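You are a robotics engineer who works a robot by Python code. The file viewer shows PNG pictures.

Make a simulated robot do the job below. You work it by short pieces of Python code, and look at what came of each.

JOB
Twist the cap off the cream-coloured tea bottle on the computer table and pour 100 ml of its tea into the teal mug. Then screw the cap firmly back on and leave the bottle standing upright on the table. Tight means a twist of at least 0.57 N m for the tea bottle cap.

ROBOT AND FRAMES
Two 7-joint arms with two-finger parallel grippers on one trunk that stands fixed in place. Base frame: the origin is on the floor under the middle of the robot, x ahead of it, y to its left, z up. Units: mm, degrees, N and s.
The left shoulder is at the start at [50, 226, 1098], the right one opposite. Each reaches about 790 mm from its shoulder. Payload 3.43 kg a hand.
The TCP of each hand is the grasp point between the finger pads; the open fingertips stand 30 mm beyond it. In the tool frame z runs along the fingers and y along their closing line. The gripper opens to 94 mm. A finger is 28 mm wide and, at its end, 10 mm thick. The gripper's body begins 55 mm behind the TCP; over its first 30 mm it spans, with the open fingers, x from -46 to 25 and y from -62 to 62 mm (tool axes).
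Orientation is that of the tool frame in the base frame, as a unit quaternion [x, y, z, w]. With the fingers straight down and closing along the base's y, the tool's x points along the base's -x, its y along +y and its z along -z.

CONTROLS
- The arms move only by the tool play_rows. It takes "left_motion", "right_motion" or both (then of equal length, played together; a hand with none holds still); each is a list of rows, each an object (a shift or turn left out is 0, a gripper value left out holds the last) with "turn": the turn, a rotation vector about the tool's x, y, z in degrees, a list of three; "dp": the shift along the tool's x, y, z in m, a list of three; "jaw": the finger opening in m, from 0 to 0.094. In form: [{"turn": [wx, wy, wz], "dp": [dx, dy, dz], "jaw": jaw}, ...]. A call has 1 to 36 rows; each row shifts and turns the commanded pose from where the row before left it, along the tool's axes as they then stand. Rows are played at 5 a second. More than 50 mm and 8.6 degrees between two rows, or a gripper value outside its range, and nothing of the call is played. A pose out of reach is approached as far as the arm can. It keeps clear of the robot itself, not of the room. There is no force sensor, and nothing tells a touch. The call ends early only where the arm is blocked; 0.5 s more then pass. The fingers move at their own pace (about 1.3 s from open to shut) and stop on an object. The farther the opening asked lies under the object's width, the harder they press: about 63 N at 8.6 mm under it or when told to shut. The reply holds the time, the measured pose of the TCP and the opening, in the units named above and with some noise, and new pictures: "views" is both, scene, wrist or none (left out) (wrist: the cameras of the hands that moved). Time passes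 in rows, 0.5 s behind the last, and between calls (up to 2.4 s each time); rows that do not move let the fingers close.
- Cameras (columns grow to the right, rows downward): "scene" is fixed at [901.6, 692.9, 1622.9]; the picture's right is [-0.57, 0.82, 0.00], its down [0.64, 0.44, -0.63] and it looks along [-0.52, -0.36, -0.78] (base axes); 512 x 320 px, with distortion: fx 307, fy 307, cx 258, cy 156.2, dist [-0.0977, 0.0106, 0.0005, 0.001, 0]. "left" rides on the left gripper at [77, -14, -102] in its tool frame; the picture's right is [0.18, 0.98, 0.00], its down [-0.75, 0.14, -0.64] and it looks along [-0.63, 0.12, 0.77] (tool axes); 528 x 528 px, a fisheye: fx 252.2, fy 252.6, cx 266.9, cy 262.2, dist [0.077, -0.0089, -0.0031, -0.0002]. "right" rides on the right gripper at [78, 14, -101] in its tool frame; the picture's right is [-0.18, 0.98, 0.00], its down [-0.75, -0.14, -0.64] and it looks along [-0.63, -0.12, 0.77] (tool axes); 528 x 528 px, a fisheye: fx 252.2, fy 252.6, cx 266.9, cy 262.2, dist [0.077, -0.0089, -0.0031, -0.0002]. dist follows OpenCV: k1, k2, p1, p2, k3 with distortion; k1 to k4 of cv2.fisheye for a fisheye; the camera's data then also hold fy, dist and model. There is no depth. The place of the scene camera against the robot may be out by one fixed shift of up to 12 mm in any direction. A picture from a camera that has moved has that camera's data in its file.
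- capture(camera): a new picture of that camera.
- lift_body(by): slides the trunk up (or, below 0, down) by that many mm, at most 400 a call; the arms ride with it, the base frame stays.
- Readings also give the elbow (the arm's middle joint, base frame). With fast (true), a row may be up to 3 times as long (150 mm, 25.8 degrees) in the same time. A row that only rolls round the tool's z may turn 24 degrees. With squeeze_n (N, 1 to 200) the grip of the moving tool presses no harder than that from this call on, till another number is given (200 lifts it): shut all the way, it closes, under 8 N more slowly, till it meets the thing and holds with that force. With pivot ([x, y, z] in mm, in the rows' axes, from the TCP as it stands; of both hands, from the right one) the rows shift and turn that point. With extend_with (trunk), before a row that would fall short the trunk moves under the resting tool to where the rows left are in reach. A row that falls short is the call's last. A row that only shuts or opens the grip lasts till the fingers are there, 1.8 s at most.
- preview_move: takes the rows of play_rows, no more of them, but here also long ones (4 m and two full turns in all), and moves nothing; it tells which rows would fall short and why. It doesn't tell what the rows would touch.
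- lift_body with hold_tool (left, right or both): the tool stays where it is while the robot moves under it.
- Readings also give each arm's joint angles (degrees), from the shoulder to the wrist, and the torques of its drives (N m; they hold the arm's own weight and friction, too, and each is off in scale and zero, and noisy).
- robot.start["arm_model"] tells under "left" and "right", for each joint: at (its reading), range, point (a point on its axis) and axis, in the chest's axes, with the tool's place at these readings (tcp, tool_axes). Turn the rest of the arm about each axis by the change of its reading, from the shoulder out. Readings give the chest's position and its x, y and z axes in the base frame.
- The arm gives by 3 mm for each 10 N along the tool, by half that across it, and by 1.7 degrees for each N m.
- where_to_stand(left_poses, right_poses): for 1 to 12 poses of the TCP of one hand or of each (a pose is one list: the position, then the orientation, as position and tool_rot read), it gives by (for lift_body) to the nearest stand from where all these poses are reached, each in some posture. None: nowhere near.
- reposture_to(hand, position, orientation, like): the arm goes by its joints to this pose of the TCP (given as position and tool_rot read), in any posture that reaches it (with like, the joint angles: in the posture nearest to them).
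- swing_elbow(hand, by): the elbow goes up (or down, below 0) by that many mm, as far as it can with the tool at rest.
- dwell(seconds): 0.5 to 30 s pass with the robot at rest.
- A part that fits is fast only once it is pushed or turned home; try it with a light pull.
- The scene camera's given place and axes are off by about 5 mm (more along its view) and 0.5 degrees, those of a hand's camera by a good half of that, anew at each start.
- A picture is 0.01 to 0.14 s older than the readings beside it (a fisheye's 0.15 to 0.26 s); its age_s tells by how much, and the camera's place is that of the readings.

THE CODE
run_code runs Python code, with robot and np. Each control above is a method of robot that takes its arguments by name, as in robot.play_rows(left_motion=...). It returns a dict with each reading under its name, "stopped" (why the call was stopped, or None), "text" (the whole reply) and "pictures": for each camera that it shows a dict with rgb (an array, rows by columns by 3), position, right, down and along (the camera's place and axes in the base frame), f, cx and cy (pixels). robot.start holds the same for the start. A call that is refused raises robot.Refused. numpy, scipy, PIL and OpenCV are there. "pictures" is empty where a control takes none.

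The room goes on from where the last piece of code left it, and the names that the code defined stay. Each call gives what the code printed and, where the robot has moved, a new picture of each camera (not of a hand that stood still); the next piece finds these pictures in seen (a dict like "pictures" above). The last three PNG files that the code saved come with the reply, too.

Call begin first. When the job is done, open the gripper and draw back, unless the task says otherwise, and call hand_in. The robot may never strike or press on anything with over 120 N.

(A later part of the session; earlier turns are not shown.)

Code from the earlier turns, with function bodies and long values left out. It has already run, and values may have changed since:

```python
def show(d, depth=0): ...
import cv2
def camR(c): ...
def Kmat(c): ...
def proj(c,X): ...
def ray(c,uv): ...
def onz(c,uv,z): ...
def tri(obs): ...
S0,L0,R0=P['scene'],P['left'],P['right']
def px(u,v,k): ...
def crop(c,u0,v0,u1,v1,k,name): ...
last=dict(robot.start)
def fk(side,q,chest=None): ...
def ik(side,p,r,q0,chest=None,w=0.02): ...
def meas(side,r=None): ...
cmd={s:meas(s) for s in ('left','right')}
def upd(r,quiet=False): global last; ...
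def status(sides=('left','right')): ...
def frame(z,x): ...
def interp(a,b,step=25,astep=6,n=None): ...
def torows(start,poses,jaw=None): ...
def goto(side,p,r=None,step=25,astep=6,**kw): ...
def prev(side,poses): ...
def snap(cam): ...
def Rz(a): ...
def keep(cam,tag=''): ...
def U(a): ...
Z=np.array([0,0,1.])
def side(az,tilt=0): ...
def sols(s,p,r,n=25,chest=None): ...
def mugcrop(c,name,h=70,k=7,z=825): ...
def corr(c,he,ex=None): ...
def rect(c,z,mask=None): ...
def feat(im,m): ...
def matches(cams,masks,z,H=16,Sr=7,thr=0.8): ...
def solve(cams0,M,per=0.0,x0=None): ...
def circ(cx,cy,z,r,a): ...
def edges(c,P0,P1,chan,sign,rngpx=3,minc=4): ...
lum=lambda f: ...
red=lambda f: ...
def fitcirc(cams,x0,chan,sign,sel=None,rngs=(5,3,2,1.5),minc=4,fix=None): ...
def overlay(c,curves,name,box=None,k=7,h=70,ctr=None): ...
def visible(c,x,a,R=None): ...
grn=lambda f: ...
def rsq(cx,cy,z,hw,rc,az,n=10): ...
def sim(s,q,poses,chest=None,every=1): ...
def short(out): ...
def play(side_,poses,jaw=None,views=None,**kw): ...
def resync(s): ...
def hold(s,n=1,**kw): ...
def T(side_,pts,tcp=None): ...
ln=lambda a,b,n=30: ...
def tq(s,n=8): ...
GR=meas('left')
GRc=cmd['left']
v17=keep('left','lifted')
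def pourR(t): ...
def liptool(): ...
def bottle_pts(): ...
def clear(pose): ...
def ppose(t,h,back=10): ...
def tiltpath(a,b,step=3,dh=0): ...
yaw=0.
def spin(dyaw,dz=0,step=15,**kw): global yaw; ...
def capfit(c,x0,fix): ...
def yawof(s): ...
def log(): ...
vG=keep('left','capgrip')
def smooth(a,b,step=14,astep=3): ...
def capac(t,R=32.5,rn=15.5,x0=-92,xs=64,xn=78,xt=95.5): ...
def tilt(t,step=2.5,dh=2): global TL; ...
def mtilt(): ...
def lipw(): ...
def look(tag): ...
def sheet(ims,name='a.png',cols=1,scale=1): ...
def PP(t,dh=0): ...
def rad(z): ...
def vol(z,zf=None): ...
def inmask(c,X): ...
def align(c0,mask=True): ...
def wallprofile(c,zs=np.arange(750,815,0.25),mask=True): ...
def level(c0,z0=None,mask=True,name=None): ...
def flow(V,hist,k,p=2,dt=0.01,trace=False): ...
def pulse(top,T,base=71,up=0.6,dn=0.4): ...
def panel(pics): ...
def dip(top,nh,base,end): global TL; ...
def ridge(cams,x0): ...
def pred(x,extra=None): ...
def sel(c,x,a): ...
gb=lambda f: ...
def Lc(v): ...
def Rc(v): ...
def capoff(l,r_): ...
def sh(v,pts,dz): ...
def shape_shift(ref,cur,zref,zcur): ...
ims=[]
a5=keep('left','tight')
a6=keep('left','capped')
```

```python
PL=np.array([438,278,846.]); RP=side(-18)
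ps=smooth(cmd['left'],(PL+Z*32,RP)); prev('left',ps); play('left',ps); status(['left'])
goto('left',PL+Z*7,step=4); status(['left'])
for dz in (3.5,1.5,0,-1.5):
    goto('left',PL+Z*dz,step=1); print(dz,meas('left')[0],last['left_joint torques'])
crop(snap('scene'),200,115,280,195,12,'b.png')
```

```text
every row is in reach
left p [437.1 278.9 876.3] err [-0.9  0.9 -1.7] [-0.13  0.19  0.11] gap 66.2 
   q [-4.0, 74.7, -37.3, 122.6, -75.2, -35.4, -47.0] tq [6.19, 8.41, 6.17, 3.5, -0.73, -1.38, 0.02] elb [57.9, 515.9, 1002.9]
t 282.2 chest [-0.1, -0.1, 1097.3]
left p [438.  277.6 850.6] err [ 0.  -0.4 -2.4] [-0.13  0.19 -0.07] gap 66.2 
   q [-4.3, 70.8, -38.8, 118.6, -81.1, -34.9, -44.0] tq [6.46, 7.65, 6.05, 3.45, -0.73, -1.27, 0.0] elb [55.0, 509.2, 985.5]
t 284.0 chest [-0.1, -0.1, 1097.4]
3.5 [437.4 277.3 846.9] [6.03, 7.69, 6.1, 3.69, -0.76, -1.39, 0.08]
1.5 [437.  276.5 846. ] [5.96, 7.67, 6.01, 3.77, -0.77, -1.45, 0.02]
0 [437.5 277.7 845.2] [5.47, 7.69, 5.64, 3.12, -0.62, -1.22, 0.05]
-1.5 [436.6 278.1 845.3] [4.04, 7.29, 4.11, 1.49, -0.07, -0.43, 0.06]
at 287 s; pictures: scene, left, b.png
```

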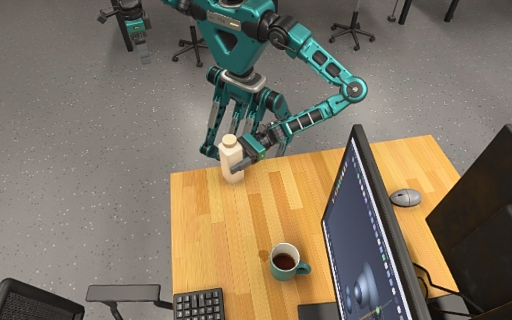

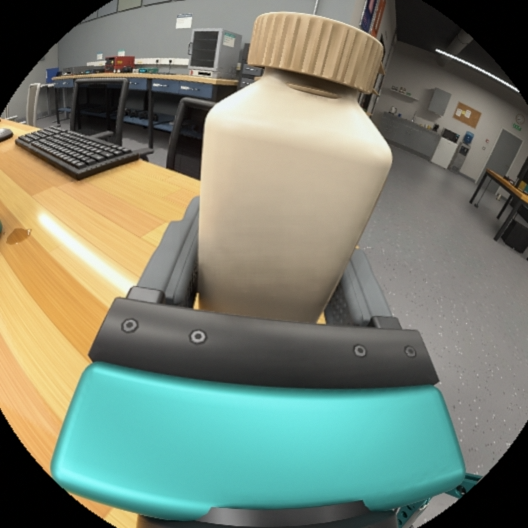

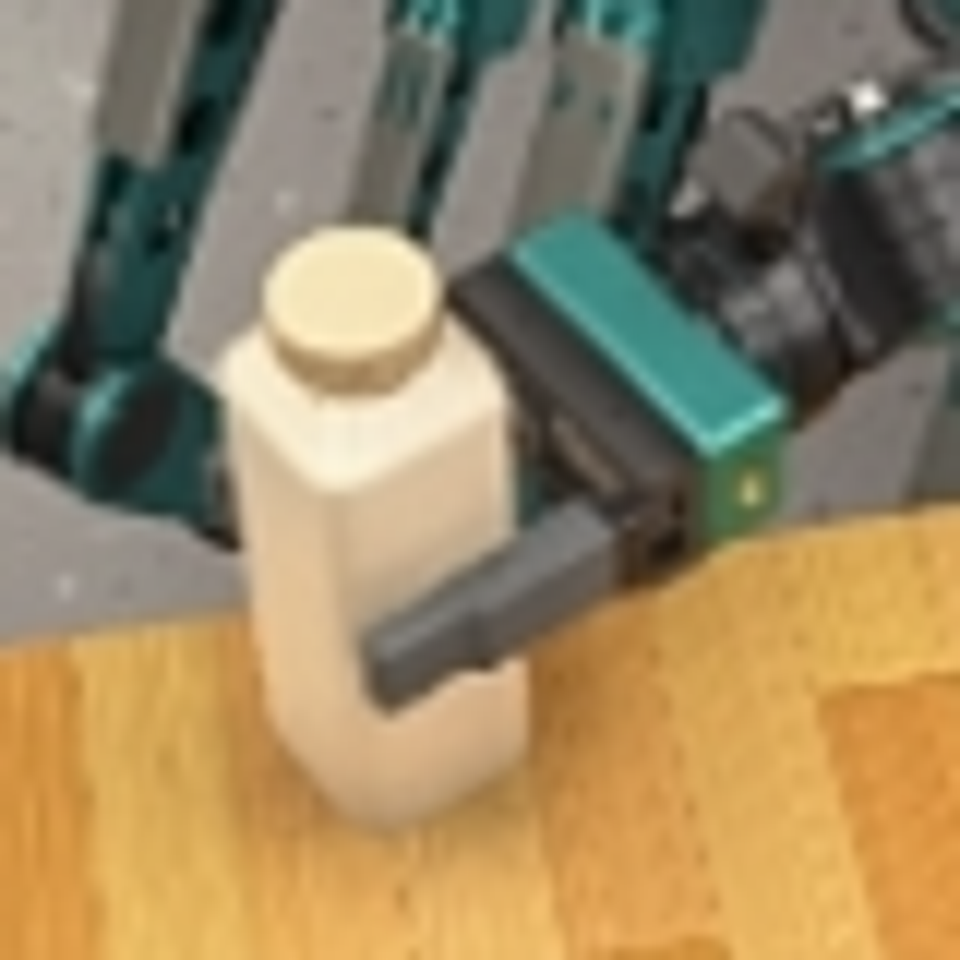

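```python
hold('left',1,jaw=94); hold('left',2,jaw=94); status(['left'])
ps=interp(cmd['left'],(PL-110*U(-18)+Z*4,RP),step=10); prev('left',ps)
play('left',ps); status(['left'])
vE=keep('left','released')
```

```text
left p [436.9 278.1 842.7] err [-1.1  0.1 -1.8] [0.01 0.08 0.26] gap 93.7 
   q [-4.3, 69.4, -39.4, 117.1, -83.2, -34.9, -43.1] tq [4.69, 7.78, 4.85, 3.0, -0.42, -0.85, 0.03] elb [55.6, 506.8, 979.8]
t 288.0 chest [-0.3, -0.2, 1097.4]
every row is in reach
left p [332.2 313.1 850.4] err [-1.18  1.11  0.4 ] [0.04 0.24 0.1 ] gap 93.7 
   q [-22.4, 90.6, -45.5, 126.7, -91.9, -61.9, -32.2] tq [2.6, 8.31, 3.07, 2.52, -0.55, -1.03, 0.05] elb [59.8, 530.0, 1079.9]
t 290.8 chest [-0.3, -0.3, 1097.3]
at 291 s; pictures: scene, left
```

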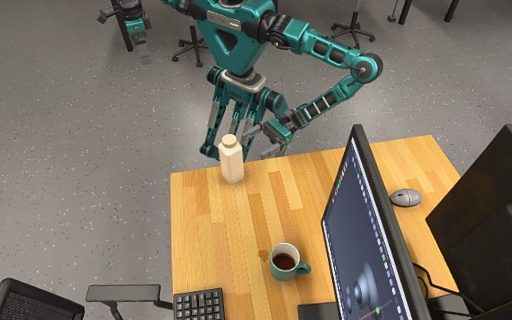

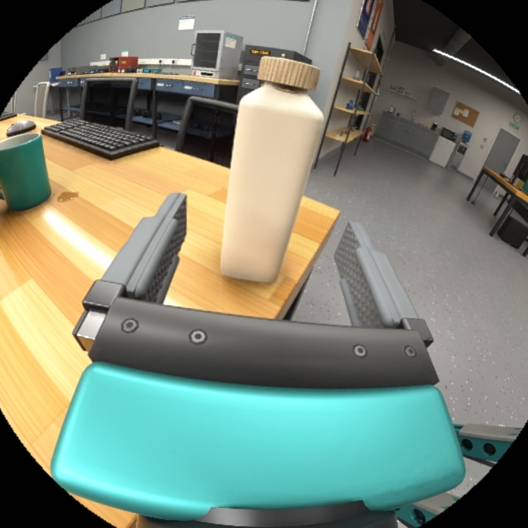

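```python
ps=interp(cmd['left'],(np.array([300,370,900.]),side(-15,10)),step=12); prev('left',ps)
try: play('left',ps)
except RuntimeError as e: print(e)
upd(robot.dwell(seconds=2)); status()
sF=snap('scene')
a=cv2.resize(S0['rgb'][110:320,160:440],None,fx=3,fy=3,interpolation=cv2.INTER_CUBIC); b=cv2.resize(sF['rgb'][110:320,160:440],None,fx=3,fy=3,interpolation=cv2.INTER_CUBIC)
sheet([a,b],cols=2)
```

```text
every row is in reach
left p [296.8 370.3 898. ] err [-3.2  0.3 -2. ] [-0.18 -0.08  0.01] gap 93.7 
   q [-22.2, 118.5, -58.8, 135.6, -85.2, -75.2, -19.7] tq [3.23, 8.86, 1.68, 0.93, -0.34, -1.08, 0.03] elb [106.6, 501.7, 1212.3]
right p [ 388.8 -102.5 1108. ] err [-1.2 -2.5 -2. ] [-0.08  0.14  0.12] gap 94.0 
   q [132.0, 30.5, -104.4, 100.4, -53.6, 92.3, 98.8] tq [10.11, -0.61, 5.11, -3.74, -0.02, -0.18, 0.14] elb [258.3, -362.4, 1276.1]
t 295.0 chest [-0.3, -0.2, 1097.4]
at 295 s; pictures: scene, left, a.png
```

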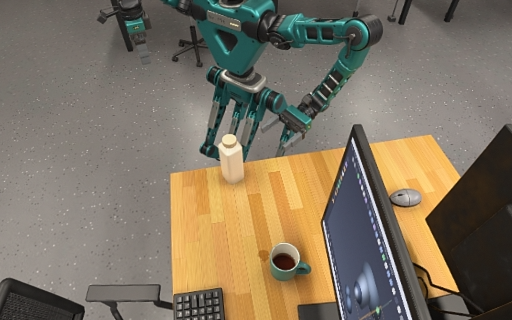

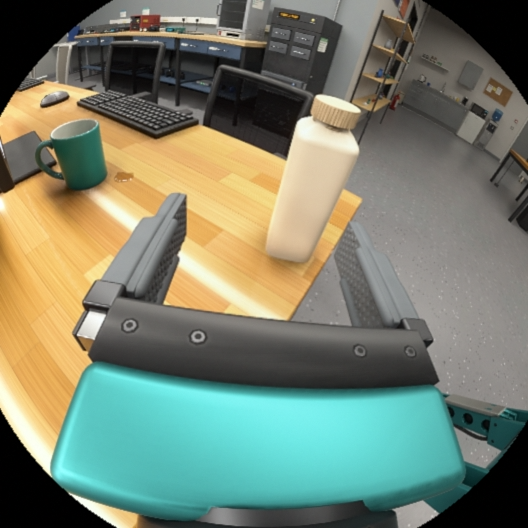

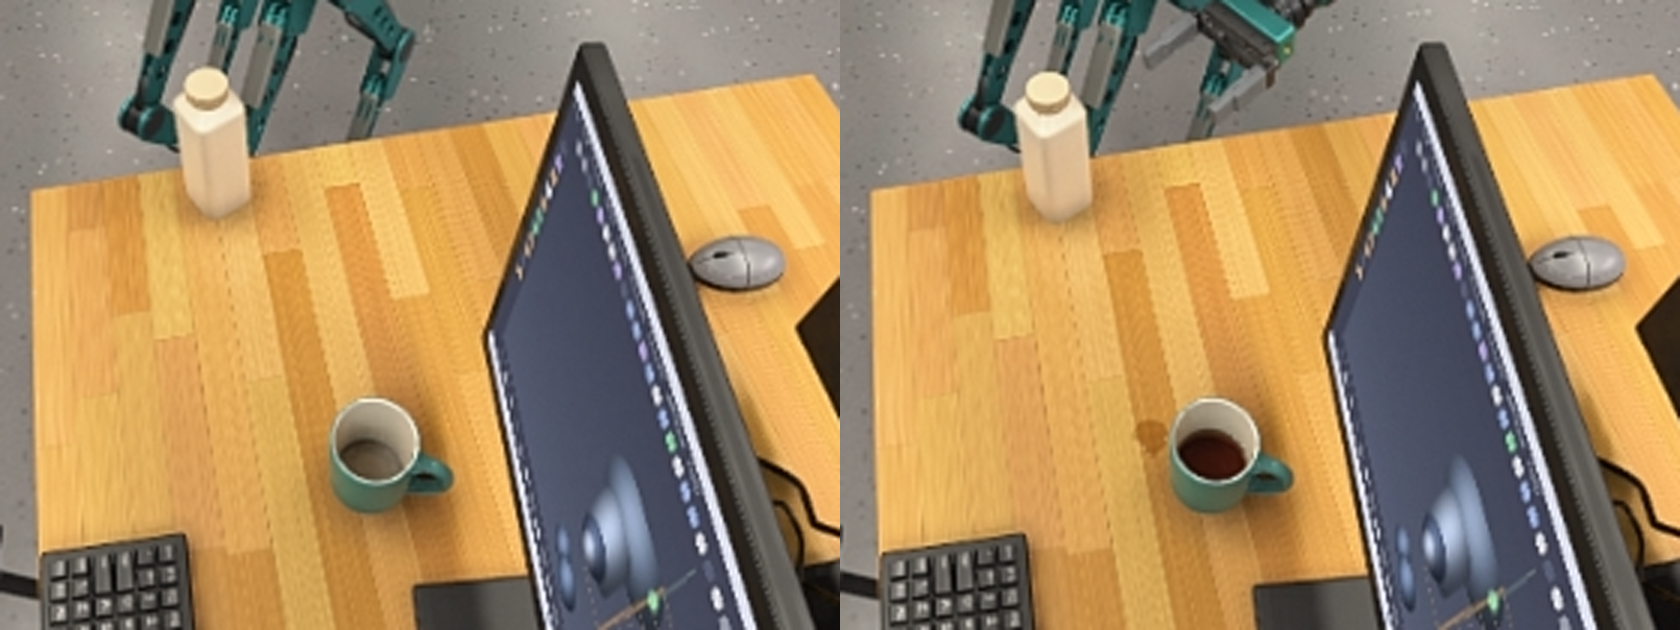

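Request:
hand_in()

```text
Handed in.
```

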